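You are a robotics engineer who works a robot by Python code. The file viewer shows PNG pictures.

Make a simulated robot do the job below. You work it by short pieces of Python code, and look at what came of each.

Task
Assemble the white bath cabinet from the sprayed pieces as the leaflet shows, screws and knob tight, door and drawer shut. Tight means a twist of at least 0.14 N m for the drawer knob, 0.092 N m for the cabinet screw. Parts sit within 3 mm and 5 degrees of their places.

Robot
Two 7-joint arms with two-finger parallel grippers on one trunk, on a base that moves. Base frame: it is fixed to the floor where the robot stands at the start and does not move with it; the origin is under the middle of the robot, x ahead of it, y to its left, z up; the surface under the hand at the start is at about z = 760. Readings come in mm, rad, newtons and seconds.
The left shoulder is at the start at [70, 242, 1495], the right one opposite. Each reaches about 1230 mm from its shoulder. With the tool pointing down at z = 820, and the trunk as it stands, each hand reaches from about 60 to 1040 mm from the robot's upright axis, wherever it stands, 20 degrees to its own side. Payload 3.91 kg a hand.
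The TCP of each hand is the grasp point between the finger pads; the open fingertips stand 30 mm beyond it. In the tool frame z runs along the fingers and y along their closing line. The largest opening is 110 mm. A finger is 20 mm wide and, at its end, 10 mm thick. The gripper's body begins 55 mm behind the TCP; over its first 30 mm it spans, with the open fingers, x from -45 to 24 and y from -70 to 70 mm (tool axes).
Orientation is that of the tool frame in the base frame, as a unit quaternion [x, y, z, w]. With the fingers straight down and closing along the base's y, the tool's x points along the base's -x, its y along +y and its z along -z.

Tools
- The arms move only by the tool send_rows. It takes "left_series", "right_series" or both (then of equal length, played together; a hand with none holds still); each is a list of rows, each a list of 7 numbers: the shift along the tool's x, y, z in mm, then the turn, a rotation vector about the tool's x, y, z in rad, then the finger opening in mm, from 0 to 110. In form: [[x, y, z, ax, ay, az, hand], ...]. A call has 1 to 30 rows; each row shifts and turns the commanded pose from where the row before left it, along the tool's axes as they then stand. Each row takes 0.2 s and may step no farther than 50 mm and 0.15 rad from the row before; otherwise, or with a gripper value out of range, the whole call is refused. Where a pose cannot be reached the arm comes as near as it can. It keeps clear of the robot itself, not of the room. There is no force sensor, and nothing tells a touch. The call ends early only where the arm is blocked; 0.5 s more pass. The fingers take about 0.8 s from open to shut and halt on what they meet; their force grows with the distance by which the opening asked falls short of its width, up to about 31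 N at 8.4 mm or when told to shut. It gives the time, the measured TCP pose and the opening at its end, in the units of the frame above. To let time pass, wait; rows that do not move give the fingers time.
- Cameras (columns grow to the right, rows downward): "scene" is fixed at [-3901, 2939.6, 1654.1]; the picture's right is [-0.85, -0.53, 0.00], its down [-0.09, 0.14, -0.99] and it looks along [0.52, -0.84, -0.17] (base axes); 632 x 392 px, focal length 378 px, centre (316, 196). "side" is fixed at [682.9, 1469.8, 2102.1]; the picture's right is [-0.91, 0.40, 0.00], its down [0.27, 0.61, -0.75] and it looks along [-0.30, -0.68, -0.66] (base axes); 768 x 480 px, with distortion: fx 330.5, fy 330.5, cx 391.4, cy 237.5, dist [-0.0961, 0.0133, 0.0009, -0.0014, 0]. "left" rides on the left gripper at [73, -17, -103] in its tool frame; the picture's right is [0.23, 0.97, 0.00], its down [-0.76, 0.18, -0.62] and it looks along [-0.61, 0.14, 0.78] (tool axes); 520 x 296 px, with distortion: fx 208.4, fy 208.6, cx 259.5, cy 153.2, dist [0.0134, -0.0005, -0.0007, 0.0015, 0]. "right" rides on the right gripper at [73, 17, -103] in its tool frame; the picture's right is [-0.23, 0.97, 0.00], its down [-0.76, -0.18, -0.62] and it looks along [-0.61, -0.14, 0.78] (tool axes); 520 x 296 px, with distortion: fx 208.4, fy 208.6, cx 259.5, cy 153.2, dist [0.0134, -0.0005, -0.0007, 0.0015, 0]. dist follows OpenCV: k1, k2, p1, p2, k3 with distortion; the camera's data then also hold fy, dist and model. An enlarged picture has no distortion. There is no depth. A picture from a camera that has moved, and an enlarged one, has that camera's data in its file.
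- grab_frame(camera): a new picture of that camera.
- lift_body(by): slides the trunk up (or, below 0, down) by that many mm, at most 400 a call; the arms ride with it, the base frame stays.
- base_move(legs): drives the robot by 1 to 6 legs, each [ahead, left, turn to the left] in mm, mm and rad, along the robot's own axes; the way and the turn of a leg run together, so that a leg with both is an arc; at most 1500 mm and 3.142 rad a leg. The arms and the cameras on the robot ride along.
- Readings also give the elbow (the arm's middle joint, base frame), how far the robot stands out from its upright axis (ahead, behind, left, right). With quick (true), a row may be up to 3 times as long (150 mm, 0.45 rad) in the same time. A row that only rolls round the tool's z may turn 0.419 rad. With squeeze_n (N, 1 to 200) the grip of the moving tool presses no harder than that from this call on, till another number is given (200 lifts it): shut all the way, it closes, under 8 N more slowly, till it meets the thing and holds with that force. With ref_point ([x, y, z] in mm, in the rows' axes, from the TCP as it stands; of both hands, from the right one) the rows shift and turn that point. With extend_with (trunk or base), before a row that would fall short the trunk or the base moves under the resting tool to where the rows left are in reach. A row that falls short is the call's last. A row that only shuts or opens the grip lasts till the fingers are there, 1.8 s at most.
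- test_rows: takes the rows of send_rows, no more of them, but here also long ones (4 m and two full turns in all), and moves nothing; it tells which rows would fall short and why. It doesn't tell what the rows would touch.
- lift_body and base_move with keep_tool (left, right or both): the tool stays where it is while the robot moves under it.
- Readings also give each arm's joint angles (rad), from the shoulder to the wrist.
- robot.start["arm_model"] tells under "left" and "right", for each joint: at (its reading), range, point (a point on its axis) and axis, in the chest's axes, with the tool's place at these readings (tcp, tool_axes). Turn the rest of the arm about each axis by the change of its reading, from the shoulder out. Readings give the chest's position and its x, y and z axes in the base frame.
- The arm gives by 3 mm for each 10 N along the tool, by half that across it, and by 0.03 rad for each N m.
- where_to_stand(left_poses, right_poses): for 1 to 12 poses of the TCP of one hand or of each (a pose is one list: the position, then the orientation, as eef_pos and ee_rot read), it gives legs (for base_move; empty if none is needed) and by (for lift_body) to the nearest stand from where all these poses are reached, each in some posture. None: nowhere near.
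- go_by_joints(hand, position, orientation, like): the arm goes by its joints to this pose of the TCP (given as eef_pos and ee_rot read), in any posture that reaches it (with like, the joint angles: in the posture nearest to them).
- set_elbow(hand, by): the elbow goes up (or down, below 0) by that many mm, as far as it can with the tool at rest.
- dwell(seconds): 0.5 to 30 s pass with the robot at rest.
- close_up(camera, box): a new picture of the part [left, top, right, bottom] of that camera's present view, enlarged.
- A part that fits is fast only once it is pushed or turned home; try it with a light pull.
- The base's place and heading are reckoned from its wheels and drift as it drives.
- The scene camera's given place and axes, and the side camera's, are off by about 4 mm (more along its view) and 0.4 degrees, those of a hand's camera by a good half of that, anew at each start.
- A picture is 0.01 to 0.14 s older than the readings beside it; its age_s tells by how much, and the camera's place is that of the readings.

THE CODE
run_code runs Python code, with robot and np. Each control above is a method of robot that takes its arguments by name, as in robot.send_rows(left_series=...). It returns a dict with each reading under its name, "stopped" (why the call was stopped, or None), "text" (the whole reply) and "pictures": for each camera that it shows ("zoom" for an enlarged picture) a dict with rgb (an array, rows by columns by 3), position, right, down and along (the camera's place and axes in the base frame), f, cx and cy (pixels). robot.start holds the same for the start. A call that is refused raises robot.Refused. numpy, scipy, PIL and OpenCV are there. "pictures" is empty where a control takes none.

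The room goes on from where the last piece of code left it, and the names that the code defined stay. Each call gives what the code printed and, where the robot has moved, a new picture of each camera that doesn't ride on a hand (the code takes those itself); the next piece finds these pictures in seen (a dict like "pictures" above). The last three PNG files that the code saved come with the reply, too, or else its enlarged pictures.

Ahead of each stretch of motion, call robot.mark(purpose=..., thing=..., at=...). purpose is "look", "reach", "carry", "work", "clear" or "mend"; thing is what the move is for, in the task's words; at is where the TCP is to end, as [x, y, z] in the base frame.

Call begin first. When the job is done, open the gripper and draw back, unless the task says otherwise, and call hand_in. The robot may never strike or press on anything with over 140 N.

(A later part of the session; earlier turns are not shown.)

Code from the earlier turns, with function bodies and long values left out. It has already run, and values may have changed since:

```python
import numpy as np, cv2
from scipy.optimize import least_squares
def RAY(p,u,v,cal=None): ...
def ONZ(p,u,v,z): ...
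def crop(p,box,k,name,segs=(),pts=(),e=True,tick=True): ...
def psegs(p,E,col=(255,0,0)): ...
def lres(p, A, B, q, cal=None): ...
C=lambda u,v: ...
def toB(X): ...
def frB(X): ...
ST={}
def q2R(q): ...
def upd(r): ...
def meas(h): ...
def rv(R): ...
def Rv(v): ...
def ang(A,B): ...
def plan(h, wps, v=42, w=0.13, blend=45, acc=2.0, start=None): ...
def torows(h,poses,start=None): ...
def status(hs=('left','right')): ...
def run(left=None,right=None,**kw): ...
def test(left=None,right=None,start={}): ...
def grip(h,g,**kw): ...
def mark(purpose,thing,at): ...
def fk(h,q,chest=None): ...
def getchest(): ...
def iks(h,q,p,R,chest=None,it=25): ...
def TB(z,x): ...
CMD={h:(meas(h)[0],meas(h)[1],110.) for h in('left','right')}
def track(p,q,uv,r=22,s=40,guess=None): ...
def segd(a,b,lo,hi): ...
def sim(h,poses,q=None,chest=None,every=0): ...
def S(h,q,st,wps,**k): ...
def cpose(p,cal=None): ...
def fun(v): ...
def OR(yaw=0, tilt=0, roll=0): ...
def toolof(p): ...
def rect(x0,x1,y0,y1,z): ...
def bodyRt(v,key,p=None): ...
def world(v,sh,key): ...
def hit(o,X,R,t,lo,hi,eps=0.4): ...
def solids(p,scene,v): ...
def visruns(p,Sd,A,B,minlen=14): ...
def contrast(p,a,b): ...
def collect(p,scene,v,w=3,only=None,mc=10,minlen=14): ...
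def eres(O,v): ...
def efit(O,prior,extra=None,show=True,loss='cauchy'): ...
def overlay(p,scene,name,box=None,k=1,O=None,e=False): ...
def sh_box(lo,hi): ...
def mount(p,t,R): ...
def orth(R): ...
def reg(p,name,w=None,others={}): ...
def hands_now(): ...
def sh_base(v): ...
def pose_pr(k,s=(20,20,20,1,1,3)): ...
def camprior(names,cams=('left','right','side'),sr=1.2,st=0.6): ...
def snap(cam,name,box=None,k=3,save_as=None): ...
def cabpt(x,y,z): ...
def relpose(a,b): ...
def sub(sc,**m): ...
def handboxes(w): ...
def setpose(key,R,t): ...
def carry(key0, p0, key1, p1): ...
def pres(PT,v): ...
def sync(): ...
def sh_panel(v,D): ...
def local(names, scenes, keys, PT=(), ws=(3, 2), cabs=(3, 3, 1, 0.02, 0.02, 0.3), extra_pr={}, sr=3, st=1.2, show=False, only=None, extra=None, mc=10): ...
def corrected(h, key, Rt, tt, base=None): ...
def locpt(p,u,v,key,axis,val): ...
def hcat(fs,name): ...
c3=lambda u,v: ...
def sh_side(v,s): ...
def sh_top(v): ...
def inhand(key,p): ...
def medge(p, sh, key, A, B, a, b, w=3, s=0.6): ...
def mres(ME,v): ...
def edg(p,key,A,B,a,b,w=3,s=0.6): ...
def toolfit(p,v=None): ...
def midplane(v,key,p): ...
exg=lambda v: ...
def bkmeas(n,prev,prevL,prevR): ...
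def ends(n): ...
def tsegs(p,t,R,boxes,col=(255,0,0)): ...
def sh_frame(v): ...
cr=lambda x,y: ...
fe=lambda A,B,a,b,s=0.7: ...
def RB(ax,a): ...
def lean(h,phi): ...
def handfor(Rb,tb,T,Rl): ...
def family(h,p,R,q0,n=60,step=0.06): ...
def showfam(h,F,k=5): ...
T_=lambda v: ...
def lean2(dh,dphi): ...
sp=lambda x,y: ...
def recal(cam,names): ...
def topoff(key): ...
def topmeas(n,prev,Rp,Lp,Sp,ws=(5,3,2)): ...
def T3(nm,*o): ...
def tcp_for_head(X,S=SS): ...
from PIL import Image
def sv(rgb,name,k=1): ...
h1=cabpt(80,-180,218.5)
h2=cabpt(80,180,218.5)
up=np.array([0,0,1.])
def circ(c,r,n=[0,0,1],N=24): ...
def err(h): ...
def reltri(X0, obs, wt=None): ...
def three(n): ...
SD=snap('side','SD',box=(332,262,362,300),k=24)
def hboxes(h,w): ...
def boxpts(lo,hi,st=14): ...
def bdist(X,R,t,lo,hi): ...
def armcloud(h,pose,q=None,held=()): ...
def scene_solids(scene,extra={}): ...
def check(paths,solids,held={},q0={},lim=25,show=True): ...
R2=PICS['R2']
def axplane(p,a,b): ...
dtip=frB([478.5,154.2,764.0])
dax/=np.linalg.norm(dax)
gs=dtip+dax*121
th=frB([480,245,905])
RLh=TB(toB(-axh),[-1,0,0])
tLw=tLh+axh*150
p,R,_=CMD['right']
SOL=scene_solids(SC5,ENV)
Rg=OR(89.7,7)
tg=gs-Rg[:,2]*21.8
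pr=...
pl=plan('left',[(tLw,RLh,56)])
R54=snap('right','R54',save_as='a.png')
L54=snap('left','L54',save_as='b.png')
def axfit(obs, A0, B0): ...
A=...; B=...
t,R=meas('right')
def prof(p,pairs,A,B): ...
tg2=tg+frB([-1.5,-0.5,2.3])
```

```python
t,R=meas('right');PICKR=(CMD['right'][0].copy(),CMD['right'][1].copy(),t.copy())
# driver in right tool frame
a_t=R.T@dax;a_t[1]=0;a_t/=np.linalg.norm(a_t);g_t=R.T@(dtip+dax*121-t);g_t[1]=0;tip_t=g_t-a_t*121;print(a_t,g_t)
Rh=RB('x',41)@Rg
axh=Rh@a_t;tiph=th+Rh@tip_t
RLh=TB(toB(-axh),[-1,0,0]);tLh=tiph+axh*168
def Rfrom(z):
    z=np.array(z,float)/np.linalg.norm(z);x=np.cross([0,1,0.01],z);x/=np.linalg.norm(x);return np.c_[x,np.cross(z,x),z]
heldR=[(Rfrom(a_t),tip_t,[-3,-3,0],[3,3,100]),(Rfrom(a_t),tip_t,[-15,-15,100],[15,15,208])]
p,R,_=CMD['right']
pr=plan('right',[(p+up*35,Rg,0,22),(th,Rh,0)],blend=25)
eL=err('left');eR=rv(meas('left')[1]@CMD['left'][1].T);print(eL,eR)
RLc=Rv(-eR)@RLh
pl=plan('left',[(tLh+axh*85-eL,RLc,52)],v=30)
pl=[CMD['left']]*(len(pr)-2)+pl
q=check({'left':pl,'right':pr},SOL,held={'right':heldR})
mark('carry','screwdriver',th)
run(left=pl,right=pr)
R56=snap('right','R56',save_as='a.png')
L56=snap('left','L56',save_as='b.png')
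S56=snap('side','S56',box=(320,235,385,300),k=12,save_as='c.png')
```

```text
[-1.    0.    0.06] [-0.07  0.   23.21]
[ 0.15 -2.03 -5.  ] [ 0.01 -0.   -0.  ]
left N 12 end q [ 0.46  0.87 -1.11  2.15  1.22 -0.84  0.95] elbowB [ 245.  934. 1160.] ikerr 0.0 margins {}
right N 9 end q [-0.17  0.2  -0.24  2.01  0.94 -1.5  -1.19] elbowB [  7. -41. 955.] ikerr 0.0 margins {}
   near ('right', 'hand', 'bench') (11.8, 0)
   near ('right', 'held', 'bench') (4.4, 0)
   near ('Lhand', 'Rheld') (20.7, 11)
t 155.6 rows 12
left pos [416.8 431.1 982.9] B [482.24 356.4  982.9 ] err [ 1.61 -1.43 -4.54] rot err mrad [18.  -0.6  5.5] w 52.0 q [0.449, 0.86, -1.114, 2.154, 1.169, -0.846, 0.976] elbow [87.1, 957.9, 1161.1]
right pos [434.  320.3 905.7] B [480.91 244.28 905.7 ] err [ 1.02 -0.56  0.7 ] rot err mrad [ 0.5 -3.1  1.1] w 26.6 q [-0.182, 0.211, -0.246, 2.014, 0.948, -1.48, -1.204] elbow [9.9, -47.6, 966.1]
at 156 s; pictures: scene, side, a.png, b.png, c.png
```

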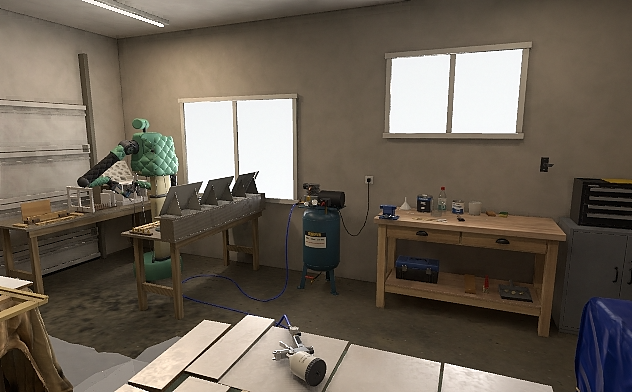

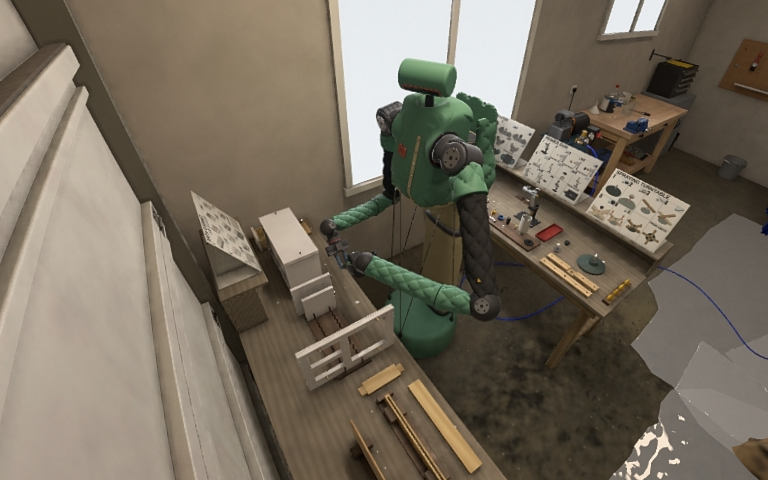

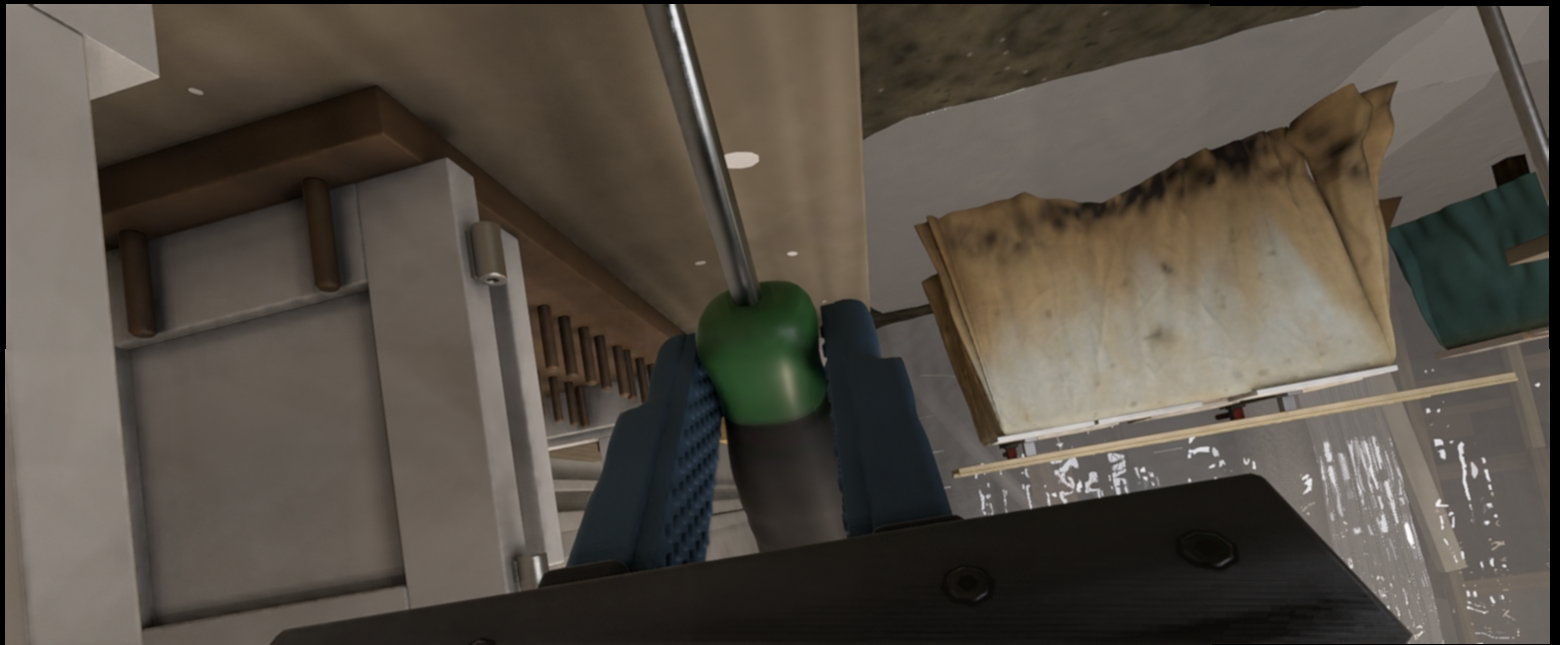

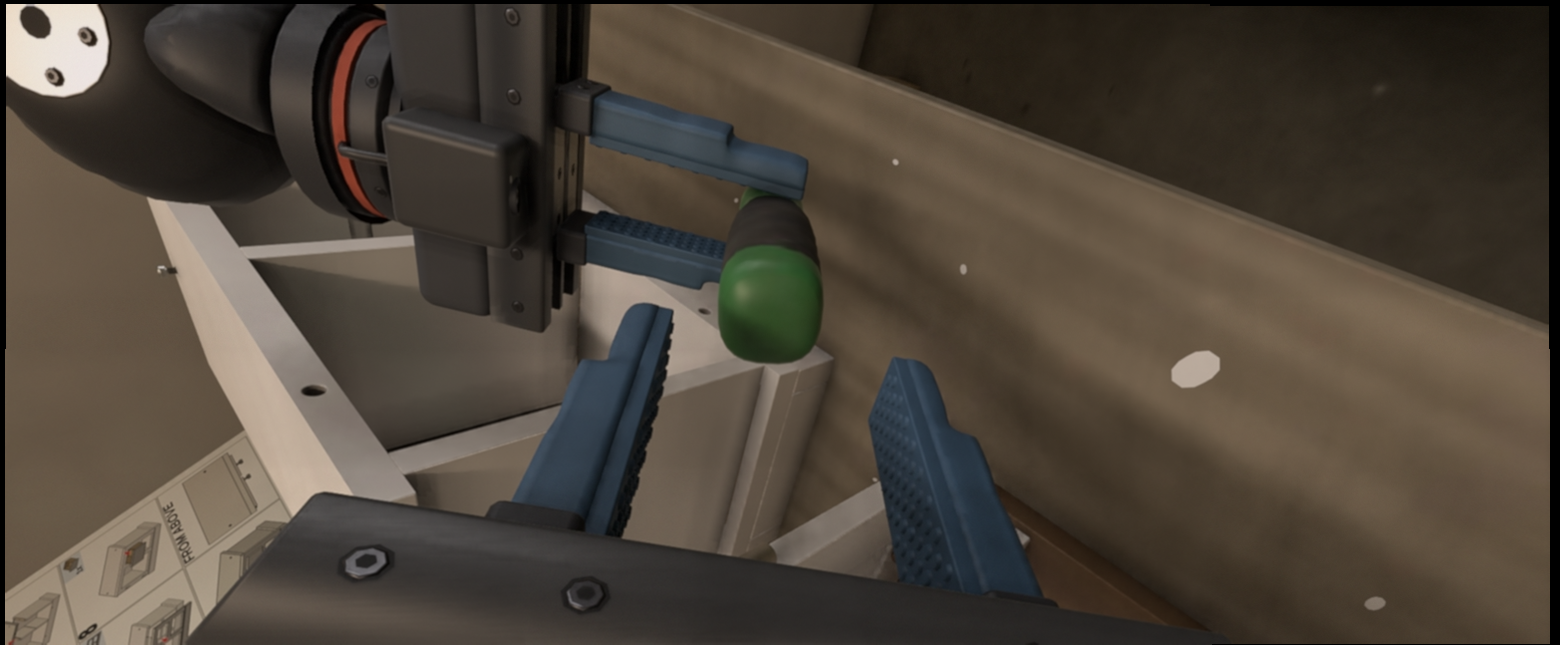

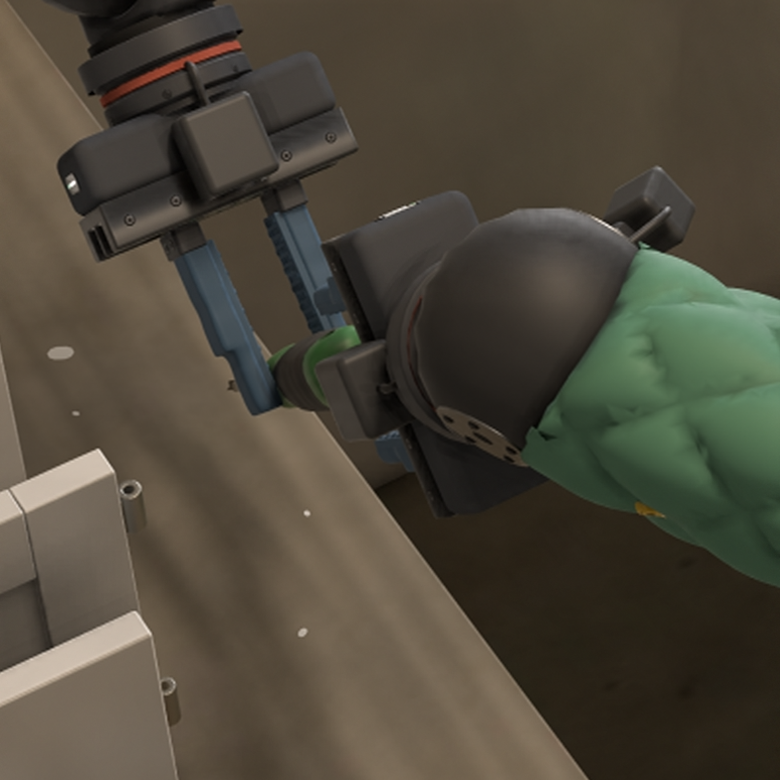

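```python
R56z=snap('right','R56z',box=(195,0,300,190),k=6)
L56z=snap('left','L56z',box=(225,50,290,130),k=12)
t,R=meas('right');tipw=t+R@tip_t;axw=R@a_t
def drvsegs(p,tip,a):
    E=[(tip,tip+a*208)]
    for s,r in ((0,1),(15,3),(60,3),(100,3),(108,13),(125,12.3),(152,16),(166,17),(198,16.6)): E+=circ(tip+a*s,r,a)
    return psegs(p,E)
a=crop(R56z,[0,0,630,1140],0.85,None,drvsegs(R56z,tipw,axw));b=crop(L56z,[0,0,780,960],1.01,None,drvsegs(L56z,tipw,axw))
Image.fromarray(np.hstack([a[:965],b[:965]])).save('a.png')
crop(S56,[200,300,400,450],5,'b.png',drvsegs(S56,tipw,axw))
tl_,Rl_=meas('left');print('tip in left',Rl_.T@(tipw-tl_),'end',Rl_.T@(tipw+axw*208-tl_))
```

```text
tip in left [  1.71  -1.68 253.58] end [ 1.12 -1.06 45.59]
at 156 s; pictures: a.png, b.png
```

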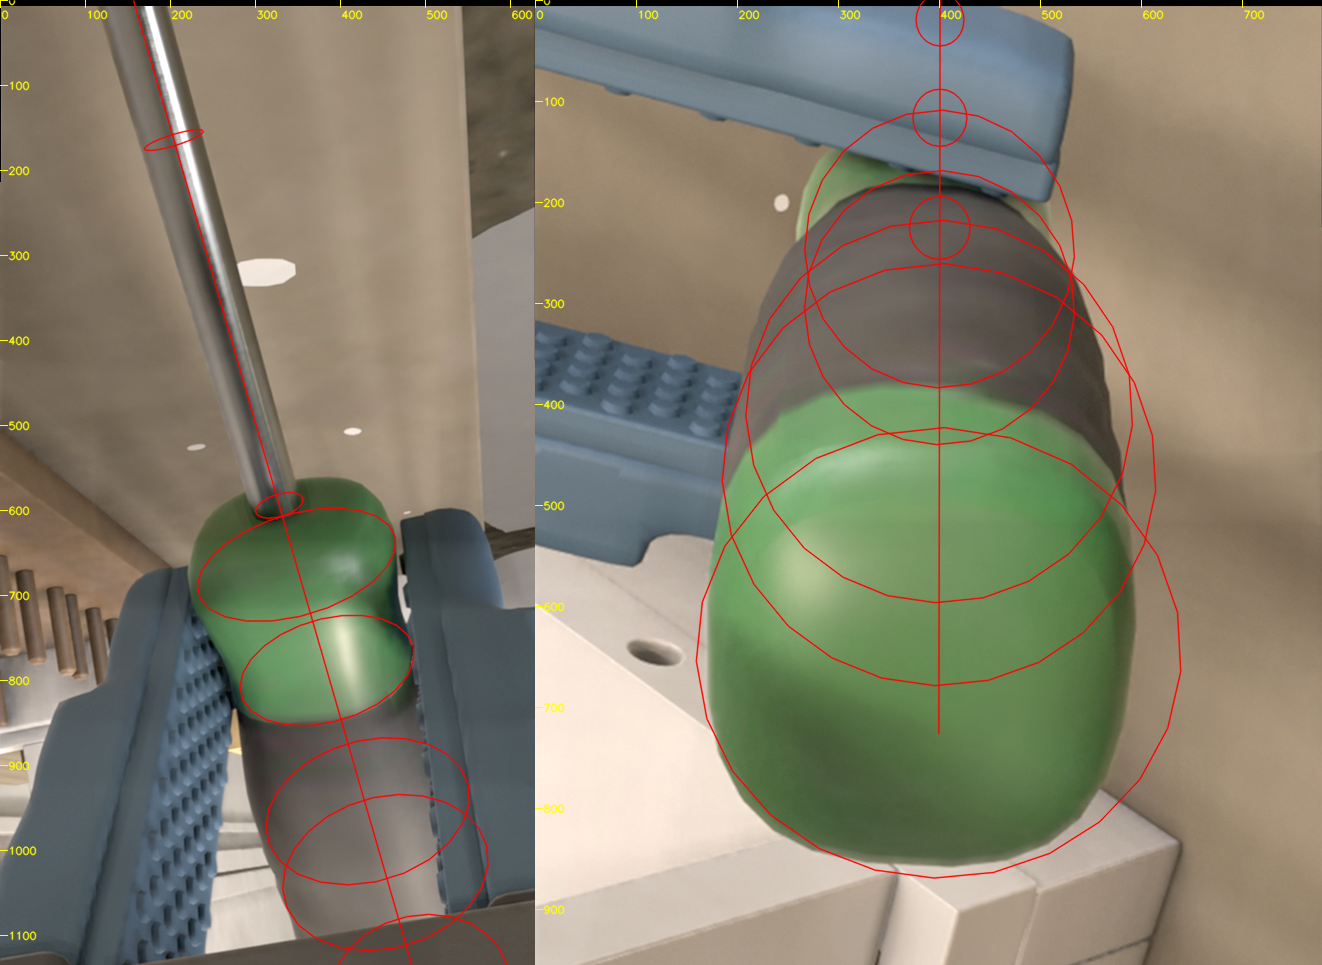

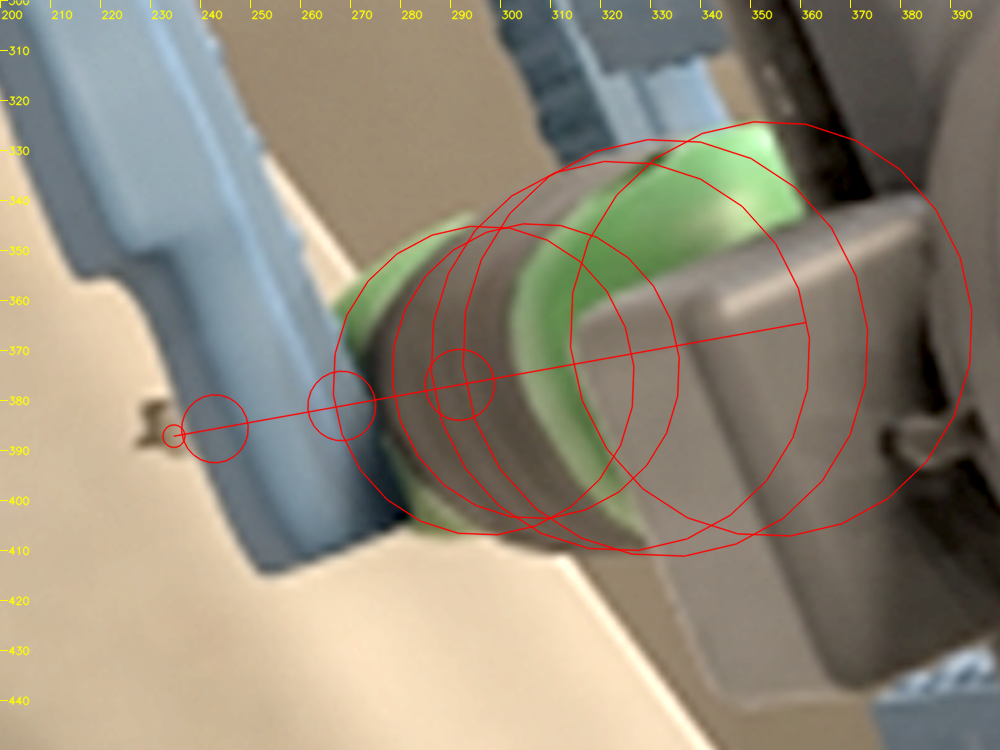

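```python
p,R,_=CMD['left']
tg=p+R@[1.5,-2.0,85.6]
pl=plan('left',[(tg,R,46,26)])
q=check({'left':pl},SOL,held={'right':heldR},lim=12)
mark('reach','screwdriver',tg)
run(left=pl)
R57=snap('right','R57',box=(195,0,330,190),k=5)
L57=snap('left','L57',box=(210,40,310,190),k=6.33)
t,R=meas('right');tipw=t+R@tip_t;axw=R@a_t
a=crop(R57,[0,0,675,950],1,None,drvsegs(R57,tipw,axw));b=crop(L57,[0,0,633,949],1,None,drvsegs(L57,tipw,axw))
Image.fromarray(np.hstack([a[:949],b[:949]])).save('a.png')
tl_,Rl_=meas('left');print('tip in left',Rl_.T@(tipw-tl_),'end',Rl_.T@(tipw+axw*208-tl_))
```

```text
left N 5 end q [ 0.43  0.73 -1.15  2.04  1.11 -0.82  0.97] elbowB [ 254.  876. 1109.] ikerr 0.1 margins {}
   near ('Lhand', 'Rheld') (2.9, 4)
   near ('Lhand', 'Rhand') (10.6, 4)
t 157.6 rows 5
left pos [423.3 370.  926.3] B [478.56 295.06 926.3 ] err [-0.33 -0.01 -3.23] rot err mrad [16.3 -2.4  1.8] w 45.8 q [0.426, 0.724, -1.168, 2.044, 1.058, -0.824, 0.997] elbow [103.9, 904.9, 1112.4]
tip in left [ -2.27   2.02 170.1 ] end [ -2.69   2.1  -37.9 ]
at 158 s; pictures: scene, side, a.png
```

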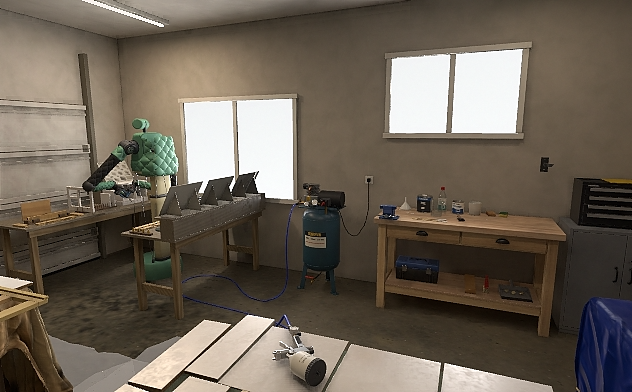

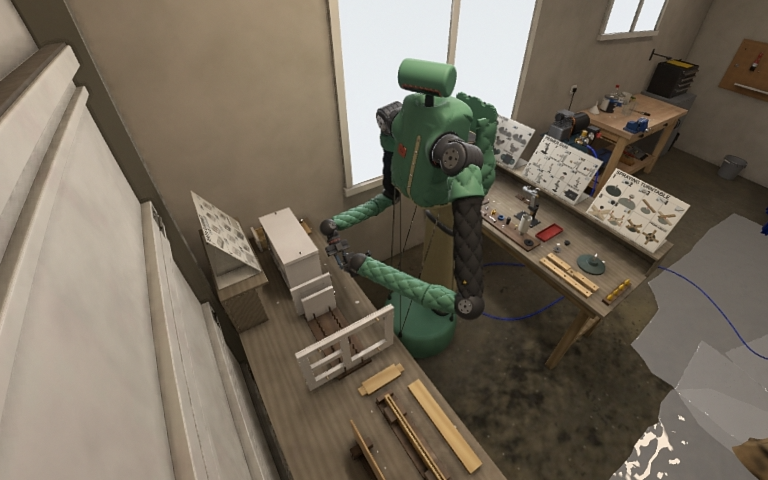

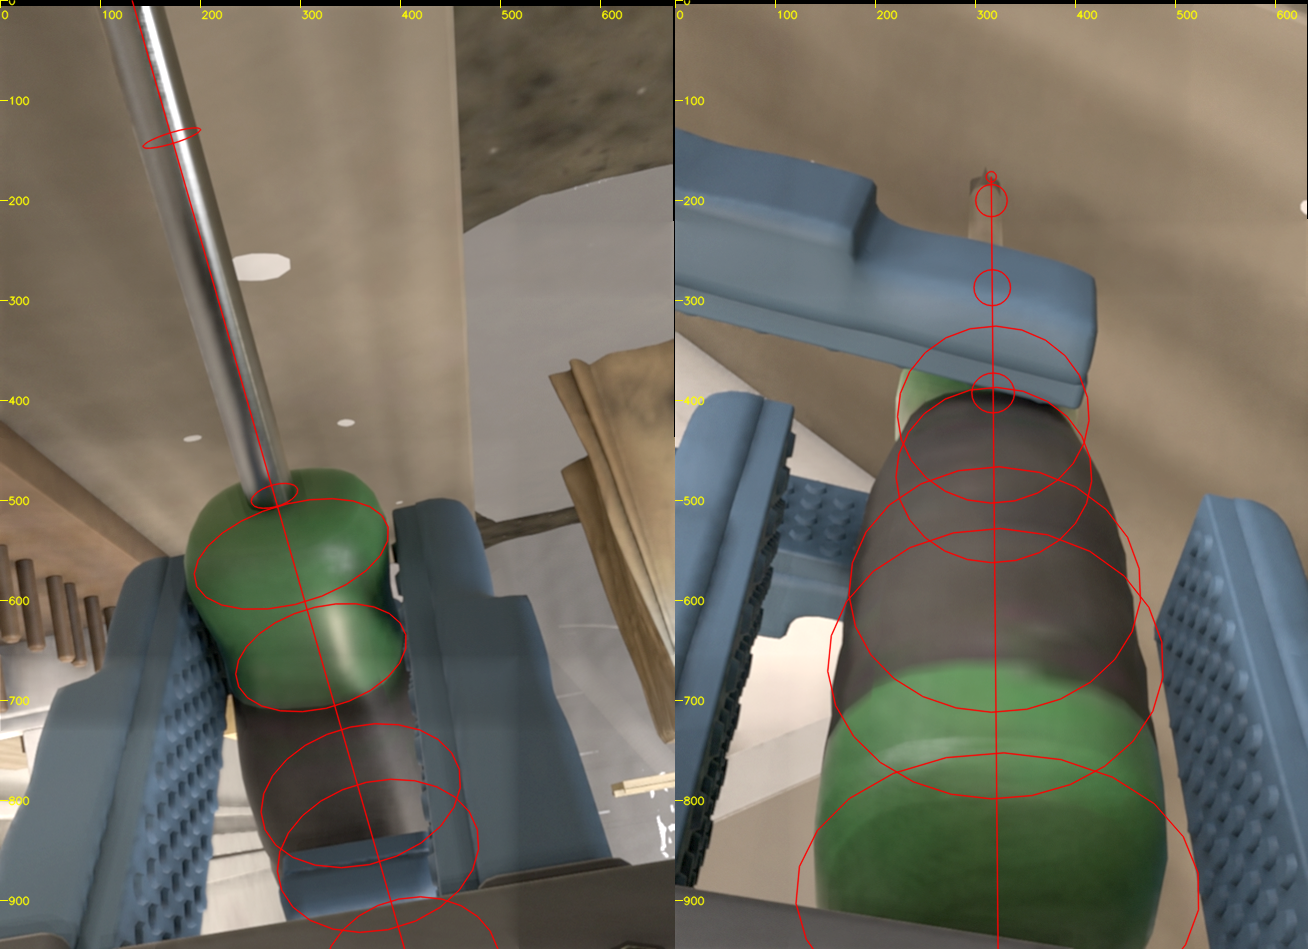

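```python
w=ST['left_width']/2
sg=tsegs(R57,tl_,Rl_,[([-10,w,0],[10,w+10,30]),([-10,-w-10,0],[10,-w,30])],(0,255,0))+drvsegs(R57,tipw,axw)[:1]
crop(R57,[200,680,500,950],3.5,'a.png',sg)
S57=snap('side','S57',box=(330,245,365,280),k=28)
t,R=meas('right');wr=ST['right_width']/2
sg=tsegs(S57,tl_,Rl_,[([-10,w,0],[10,w+10,30]),([-10,-w-10,0],[10,-w,30]),([-24,-54,-103],[24,54,-55])],(0,255,0))+drvsegs(S57,tipw,axw)+tsegs(S57,t,R,[([-10,wr,0],[10,wr+10,30]),([-10,-wr-10,0],[10,-wr,30])],(0,255,255))
crop(S57,[0,0,980,980],1,'b.png',sg)
```

```text
at 158 s; pictures: a.png, b.png
```

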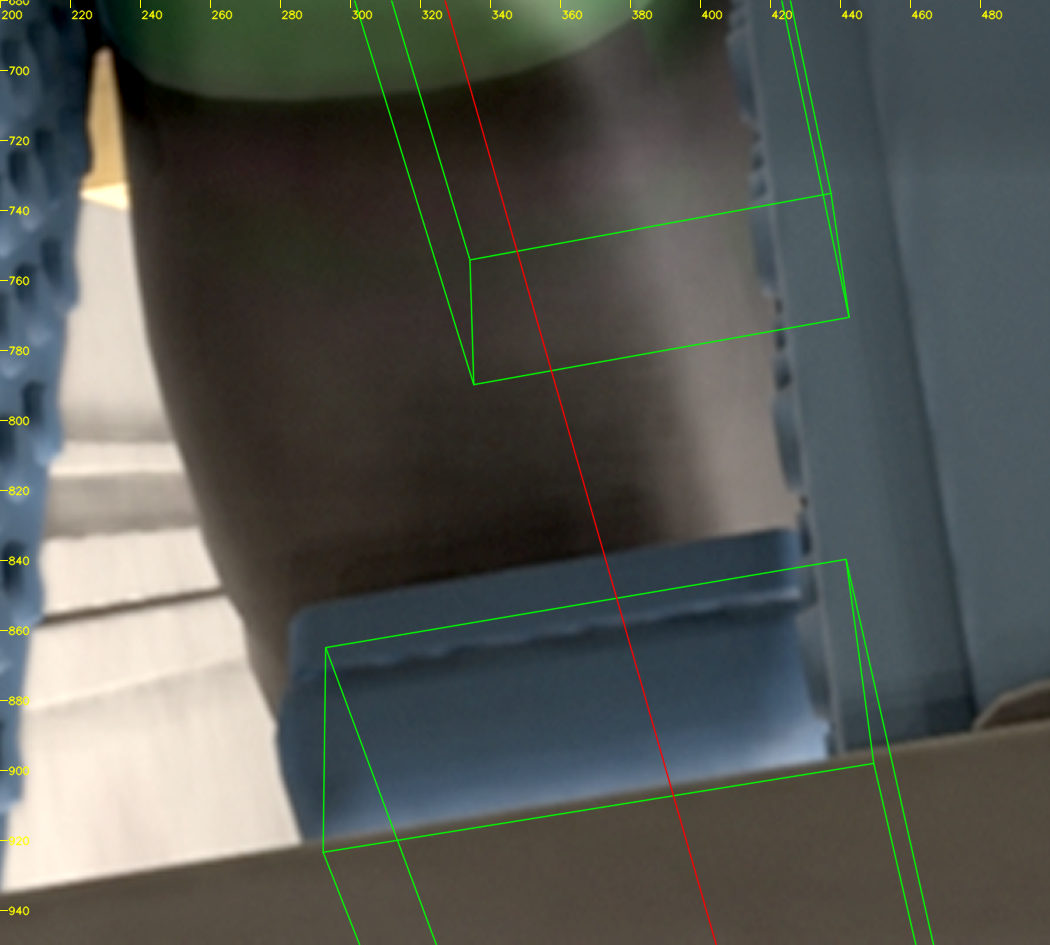

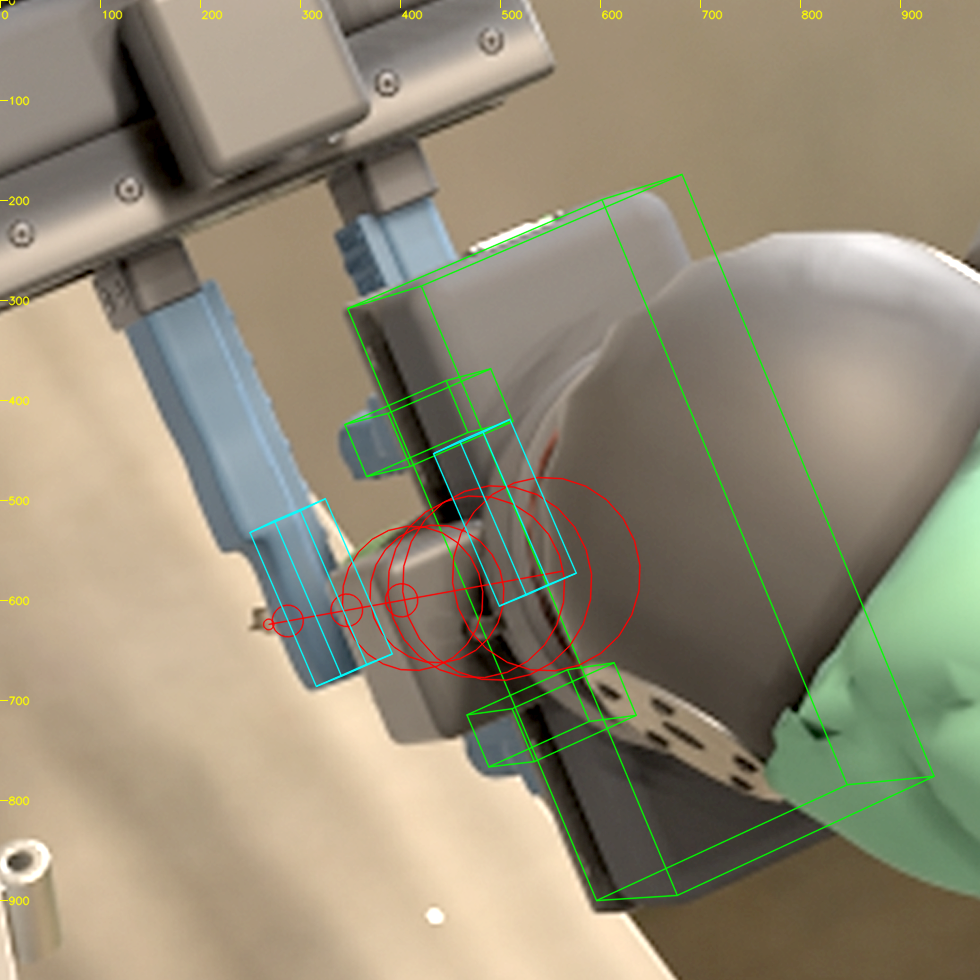

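```python
p,R,_=CMD['left']
tg=p+R@[-2.1,1.2,2.0]
run(left=[(tg,R,42),(tg,R,40)])
t,Rr=meas('right');tipw=t+Rr@tip_t;axw=Rr@a_t
tl_,Rl_=meas('left');print('tip in left',Rl_.T@(tipw-tl_),'end',Rl_.T@(tipw+axw*208-tl_))
L58=snap('left','L58',box=(210,40,310,190),k=6.33)
R58=snap('right','R58',box=(195,0,330,190),k=5)
a=crop(R58,[0,0,675,950],1,None,drvsegs(R58,tipw,axw)[:1]+tsegs(R58,tl_,Rl_,[([-10,-30,0],[10,-20,30])],(0,255,0)));b=crop(L58,[0,0,633,949],1,None,psegs(L58,[(tl_,tl_+Rl_[:,2]*168)]+circ(tl_+Rl_[:,2]*168,1,Rl_[:,2])))
Image.fromarray(np.hstack([a[:949],b[:949]])).save('a.png')
```

```text
t 159.1 rows 2
left pos [428.  370.8 922. ] B [483.33 295.07 922.  ] err [ 2.21  1.05 -5.27] rot err mrad [11.6  0.2 -1.6] w 39.9 q [0.428, 0.723, -1.168, 2.033, 1.07, -0.82, 0.986] elbow [109.5, 906.0, 1111.0]
tip in left [  1.66  -0.41 167.11] end [  2.4   -1.07 -40.89]
at 159 s; pictures: scene, side, a.png
```

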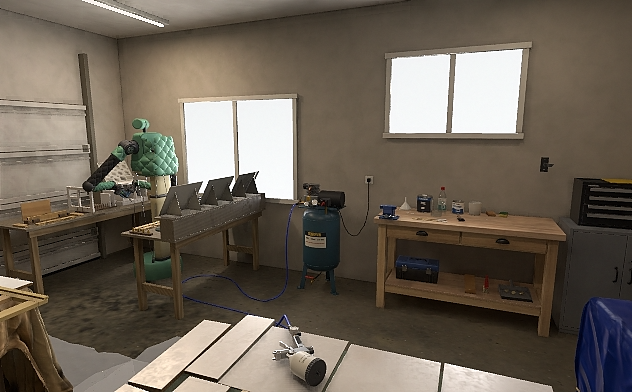

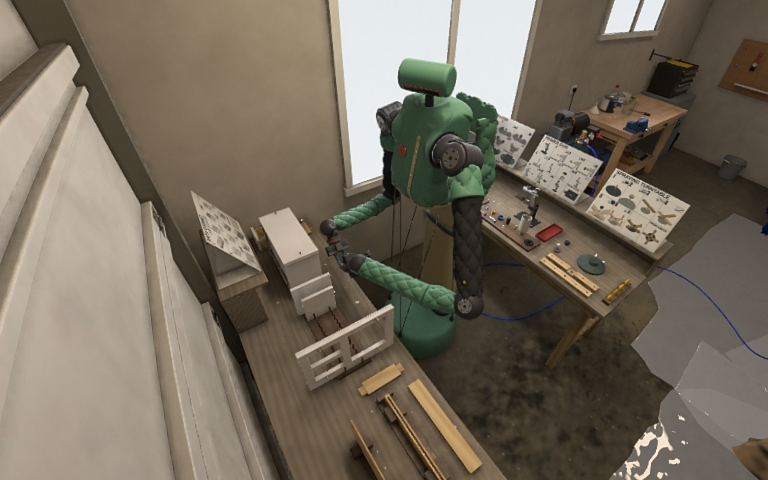

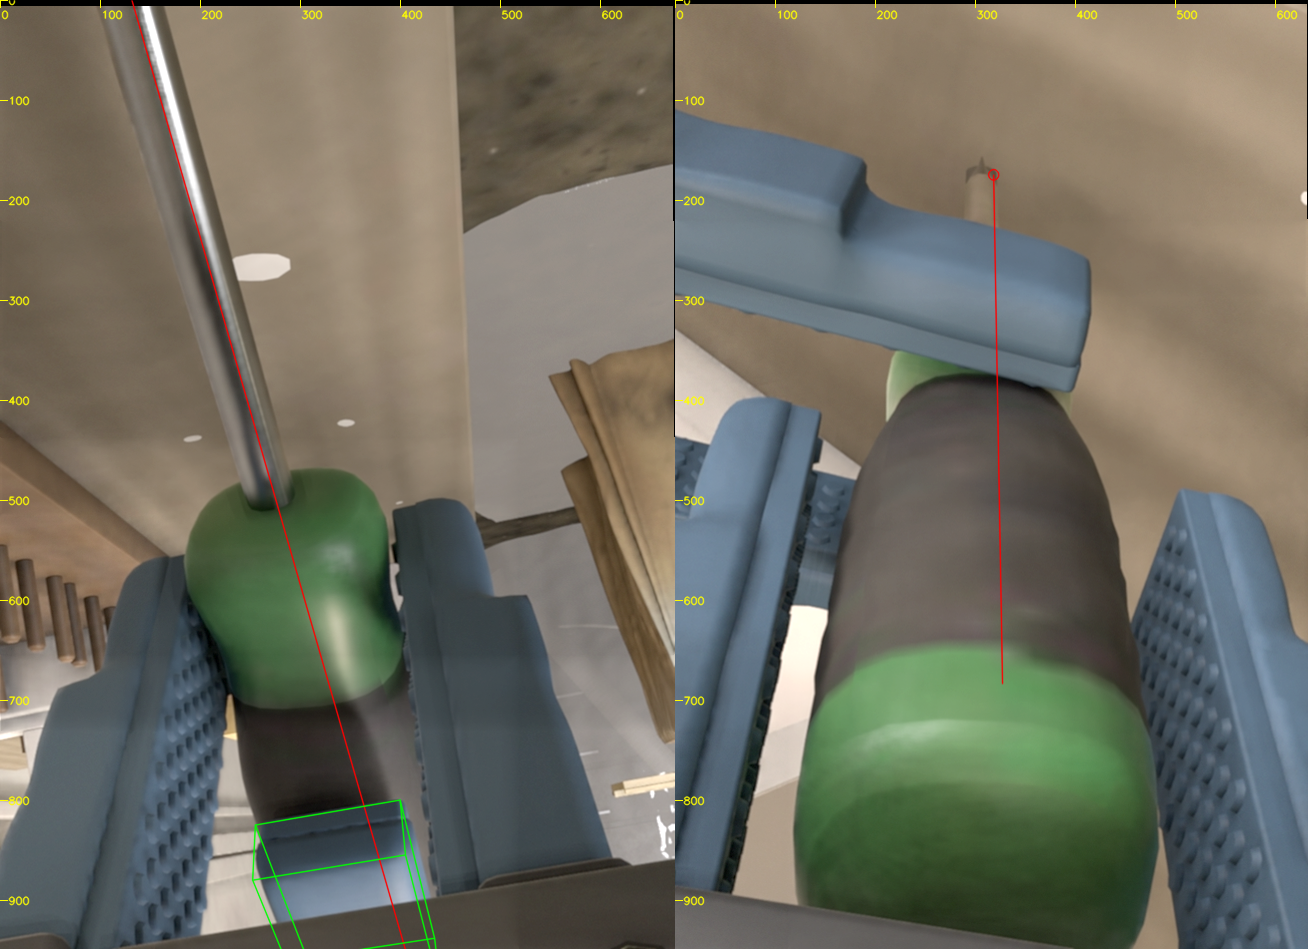

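```python
p,R,_=CMD['left']
tg=p+R@[0.9,-1.2,0]
run(left=[(tg,R,40),(tg,R,40),(tg,R,40),(tg,R,0)],squeeze_n=200)
L59=snap('left','L59',box=(210,40,310,190),k=6.33)
print(ST['left_width'])
a=crop(L59,[0,0,633,949],1,None,psegs(L59,[(toolof(L59)[0],toolof(L59)[0]+toolof(L59)[1][:,2]*168)]+circ(toolof(L59)[0]+toolof(L59)[1][:,2]*168,1,toolof(L59)[1][:,2])))
Image.fromarray(a).save('a.png')
```

```text
t 160.2 rows 4
left pos [425.6 368.8 922. ] B [480.63 293.5  922.  ] err [ 0.56  0.02 -6.14] rot err mrad [ 9.9 -1.   1. ] w 29.1 q [0.426, 0.721, -1.168, 2.035, 1.068, -0.82, 0.986] elbow [107.8, 903.9, 1108.9]
29.1
at 160 s; pictures: scene, side, a.png
```

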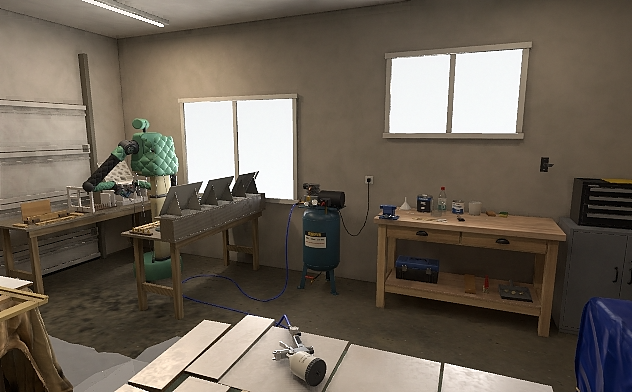

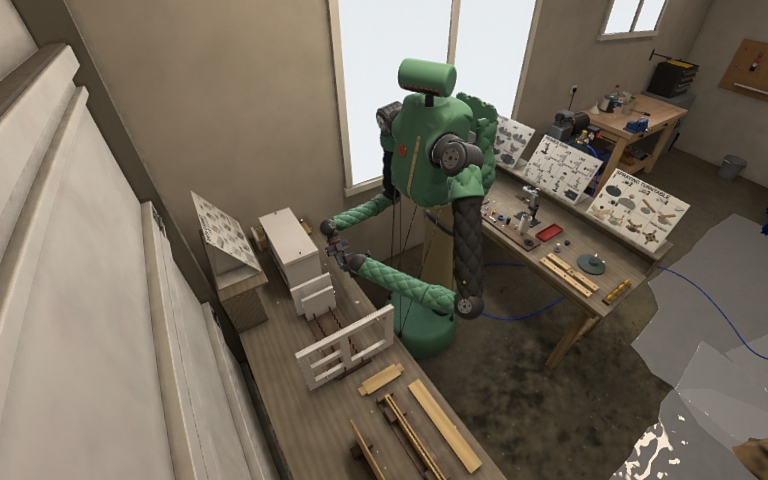

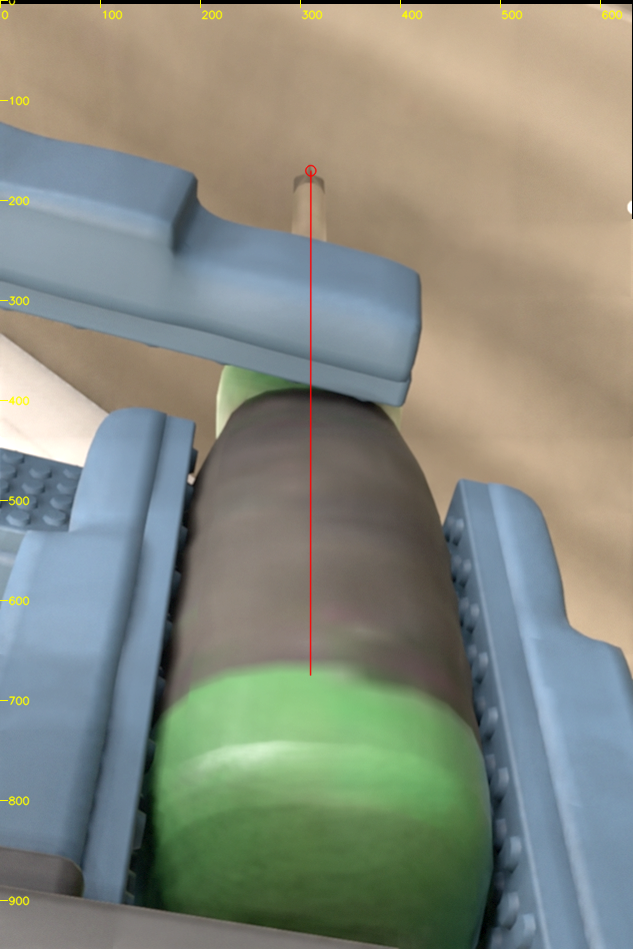

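```python
HOL=(CMD['left'][0].copy(),CMD['left'][1].copy());HOR=(CMD['right'][0].copy(),CMD['right'][1].copy())
LT=168.0
heldL=[(np.eye(3),np.zeros(3),[-3,-3,68],[3,3,168]),(np.eye(3),np.zeros(3),[-15,-15,-40],[15,15,68])]
pL,RL,_=CMD['left'];pR,RR,_=CMD['right']
Rob=OR(0,67);tob=frB([548,7,1085])
pr=plan('right',[(pR-RR[:,2]*50,RR,46,25),(frB([490,110,1030]),OR(45,55),46),(tob,Rob,46)],start=(pR,RR,46),blend=[20,60,40])
for yw in (0,40,80):
    Rv_=OR(yw,0)
    pl=plan('left',[(pL-RL[:,2]*110,RL,0),(frB([520,300,1240]),OR(yw,0),0),(h2+up*(LT+9.3+12),Rv_,0)],blend=[50,60,40])
    q=check({'left':pl,'right':pr},SOL,held={'left':heldL},lim=15)
F=family('left',h2+up*(LT+9.3),OR(0,0),q['left']);showfam('left',F,5)
F=family('left',h1+up*(LT+9.3),OR(0,0),q['left']);showfam('left',F,5)
```

```text
left N 15 end q [ 1.14  0.32 -1.22  1.82  1.22 -1.85  1.38] elbowB [ 545.  672. 1283.] ikerr 0.1 margins {6: 0.1}
right N 16 end q [-0.28 -0.31  0.29  2.38  0.3  -0.96 -0.53] elbowB [-47. 212. 980.] ikerr 0.0 margins {2: 0.09, 4: 0.13}
   near ('Lheld', 'Rhand') (7.9, 0)
   near ('right', 'arm', 'post') (-81.3, 15)
left N 16 end q [ 1.06  0.28 -1.13  1.82  1.14 -1.93  2.04] elbowB [ 532.  656. 1247.] ikerr 0.1 margins {6: 0.0}
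right N 16 end q [-0.28 -0.31  0.29  2.38  0.3  -0.96 -0.53] elbowB [-47. 212. 980.] ikerr 0.0 margins {2: 0.09, 4: 0.13}
   near ('Lheld', 'Rhand') (8.0, 0)
   near ('right', 'arm', 'post') (-81.3, 15)
left N 20 end q [ 1.07  0.28 -1.13  1.81  1.14 -1.93  2.74] elbowB [ 532.  657. 1247.] ikerr 0.1 margins {6: 0.0, 7: 0.11}
right N 16 end q [-0.28 -0.31  0.29  2.38  0.3  -0.96 -0.53] elbowB [-47. 212. 980.] ikerr 0.0 margins {2: 0.09, 4: 0.13}
   near ('Lheld', 'Rhand') (8.0, 0)
   near ('right', 'arm', 'post') (-81.3, 15)
[ 2.23 -0.1  -2.56  1.81  2.41 -0.61  1.08] [ 504.  464. 1791.]
[ 2.16 -0.   -2.47  1.81  2.21 -0.7   1.22] [ 526.  511. 1765.]
[ 2.07  0.1  -2.35  1.81  2.03 -0.82  1.33] [ 548.  561. 1726.]
[ 1.96  0.19 -2.21  1.81  1.88 -0.96  1.4 ] [ 565.  608. 1674.]
[ 1.84  0.27 -2.06  1.81  1.74 -1.12  1.44] [ 577.  647. 1611.]
[ 1.69  0.32 -1.89  1.81  1.62 -1.27  1.46] [ 583.  675. 1543.]
[ 1.55  0.36 -1.71  1.81  1.51 -1.43  1.46] [ 581.  691. 1471.]
[ 1.39  0.36 -1.54  1.81  1.41 -1.58  1.45] [ 572.  695. 1400.]
[ 1.24  0.35 -1.36  1.81  1.29 -1.73  1.41] [ 557.  687. 1329.]
[ 1.1   0.31 -1.19  1.81  1.17 -1.87  1.36] [ 537.  667. 1263.]
[ 1.76 -0.4  -2.03  1.09  2.01 -1.2   1.36] [ 540.  297. 1566.]
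[ 1.66 -0.36 -1.88  1.09  1.81 -1.31  1.4 ] [ 554.  315. 1519.]
[ 1.54 -0.33 -1.73  1.09  1.62 -1.43  1.42] [ 560.  327. 1468.]
[ 1.42 -0.32 -1.57  1.09  1.43 -1.55  1.41] [ 556.  331. 1415.]
[ 1.31 -0.33 -1.41  1.09  1.24 -1.66  1.38] [ 544.  327. 1363.]
[ 1.19 -0.36 -1.26  1.09  1.04 -1.77  1.33] [ 524.  315. 1316.]
[ 1.08 -0.4  -1.11  1.09  0.84 -1.87  1.26] [ 498.  297. 1276.]
at 160 s; pictures: none, as the robot has not moved
```

```python
Rob=OR(22,67);tob=frB([550,-54,1088])
pr=plan('right',[(pR-RR[:,2]*50,RR,46,25),(frB([490,80,1030]),OR(55,57),46),(tob,Rob,46)],start=(pR,RR,46),blend=[20,60,40])
def spin(a): return OR(a,0)
pl=plan('left',[(pL-RL[:,2]*110,RL,0),(frB([545,330,1225]),RB('x',-24)@spin(35),0),(h2+up*(LT+9.3+12),spin(68),0)],blend=[50,60,40])
q=check({'left':pl,'right':pr},SOL,held={'left':heldL},lim=15)
print(np.array([toB(a+b[:,2]*168) for a,b,c in pl]).round())
r=test(left=pl,right=pr)
```

```text
left N 16 end q [ 1.08  0.29 -1.15  1.81  1.16 -1.92  2.54] elbowB [ 535.  660. 1254.] ikerr 0.0 margins {6: 0.09}
right N 13 end q [-0.25  0.01  0.4   2.3   0.85 -1.14 -0.69] elbowB [-40.  36. 954.] ikerr 0.0 margins {}
   near ('Lheld', 'Rhand') (7.9, 0)
[[ 479.  180.  818.]
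 [ 479.  201.  839.]
 [ 480.  229.  867.]
 [ 487.  248.  900.]
 [ 500.  253.  932.]
 [ 512.  254.  963.]
 [ 523.  256.  995.]
 [ 534.  258. 1027.]
 [ 547.  257. 1050.]
 [ 566.  252. 1061.]
 [ 587.  243. 1062.]
 [ 610.  233. 1058.]
 [ 632.  223. 1055.]
 [ 652.  214. 1053.]
 [ 666.  206. 1052.]
 [ 671.  204. 1051.]]
test 16 every row is in reach
at 160 s; pictures: scene, side
```

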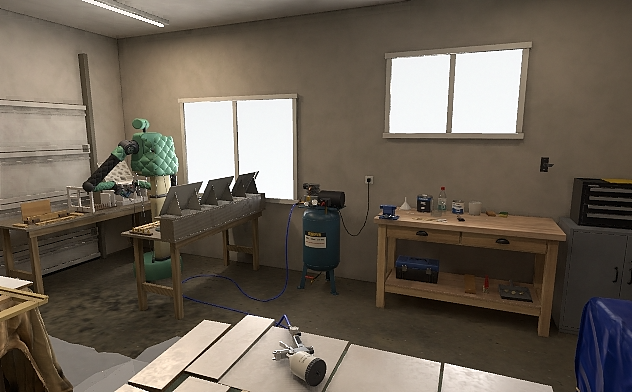

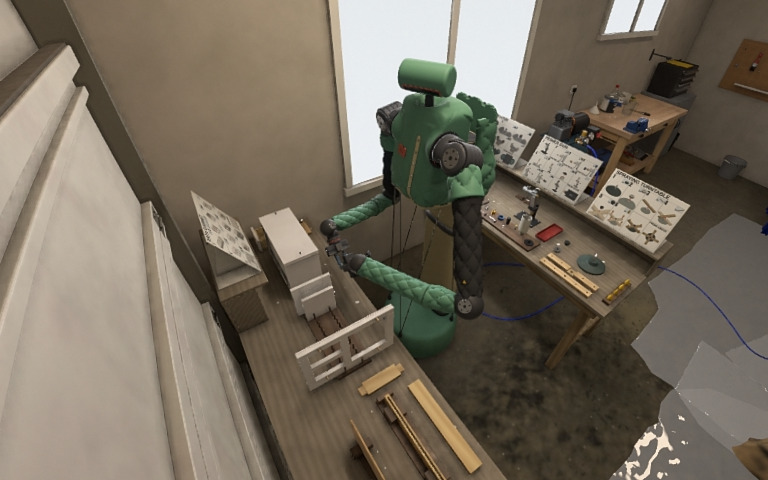

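```python
pl=plan('left',[(pL-RL[:,2]*110,RL,0),(frB([545,330,1228]),RB('x',-24)@spin(35),0),(h2+up*(LT+9.3+16),spin(68),0)],blend=[50,60,40])
mark('clear','screwdriver',tob)
run(right=[(pR,RR,46)])
mark('carry','screwdriver',pl[-1][0])
run(left=pl,right=pr)
L60=snap('left','L60',save_as='a.png')
R60=snap('right','R60',save_as='b.png')
p,R,_=CMD['left']
r=robot.test_rows(left_series=[[0,0,0,0,0,0.3927,0]]*13);print(r['text'])
```

```text
t 161.0 rows 1
right pos [433.8 320.  905.8] B [480.67 244.01 905.8 ] err [ 0.82 -0.86  0.8 ] rot err mrad [-1.3 -3.9 -0.8] w 45.4 q [-0.182, 0.213, -0.248, 2.016, 0.948, -1.482, -1.201] elbow [9.9, -47.6, 966.1]
t 165.4 rows 16
left pos [ 629.5  307.4 1216.5] B [ 671.6   199.29 1216.5 ] err [ 1.53 -4.44 -6.99] rot err mrad [16.9 -1.8  1.2] w 29.1 q [1.192, 0.318, -1.299, 1.827, 1.239, -1.808, 2.615] elbow [437.9, 760.2, 1309.8]
right pos [ 552.4   37.  1088.2] B [ 550.93  -54.68 1088.2 ] err [ 1.03 -0.52  0.2 ] rot err mrad [ 1.  -2.9  4.4] w 45.4 q [-0.271, 0.002, 0.419, 2.306, 0.88, -1.127, -0.723] elbow [-54.3, 35.8, 964.6]
every row is in reach
at 165 s; pictures: scene, side, a.png, b.png
```

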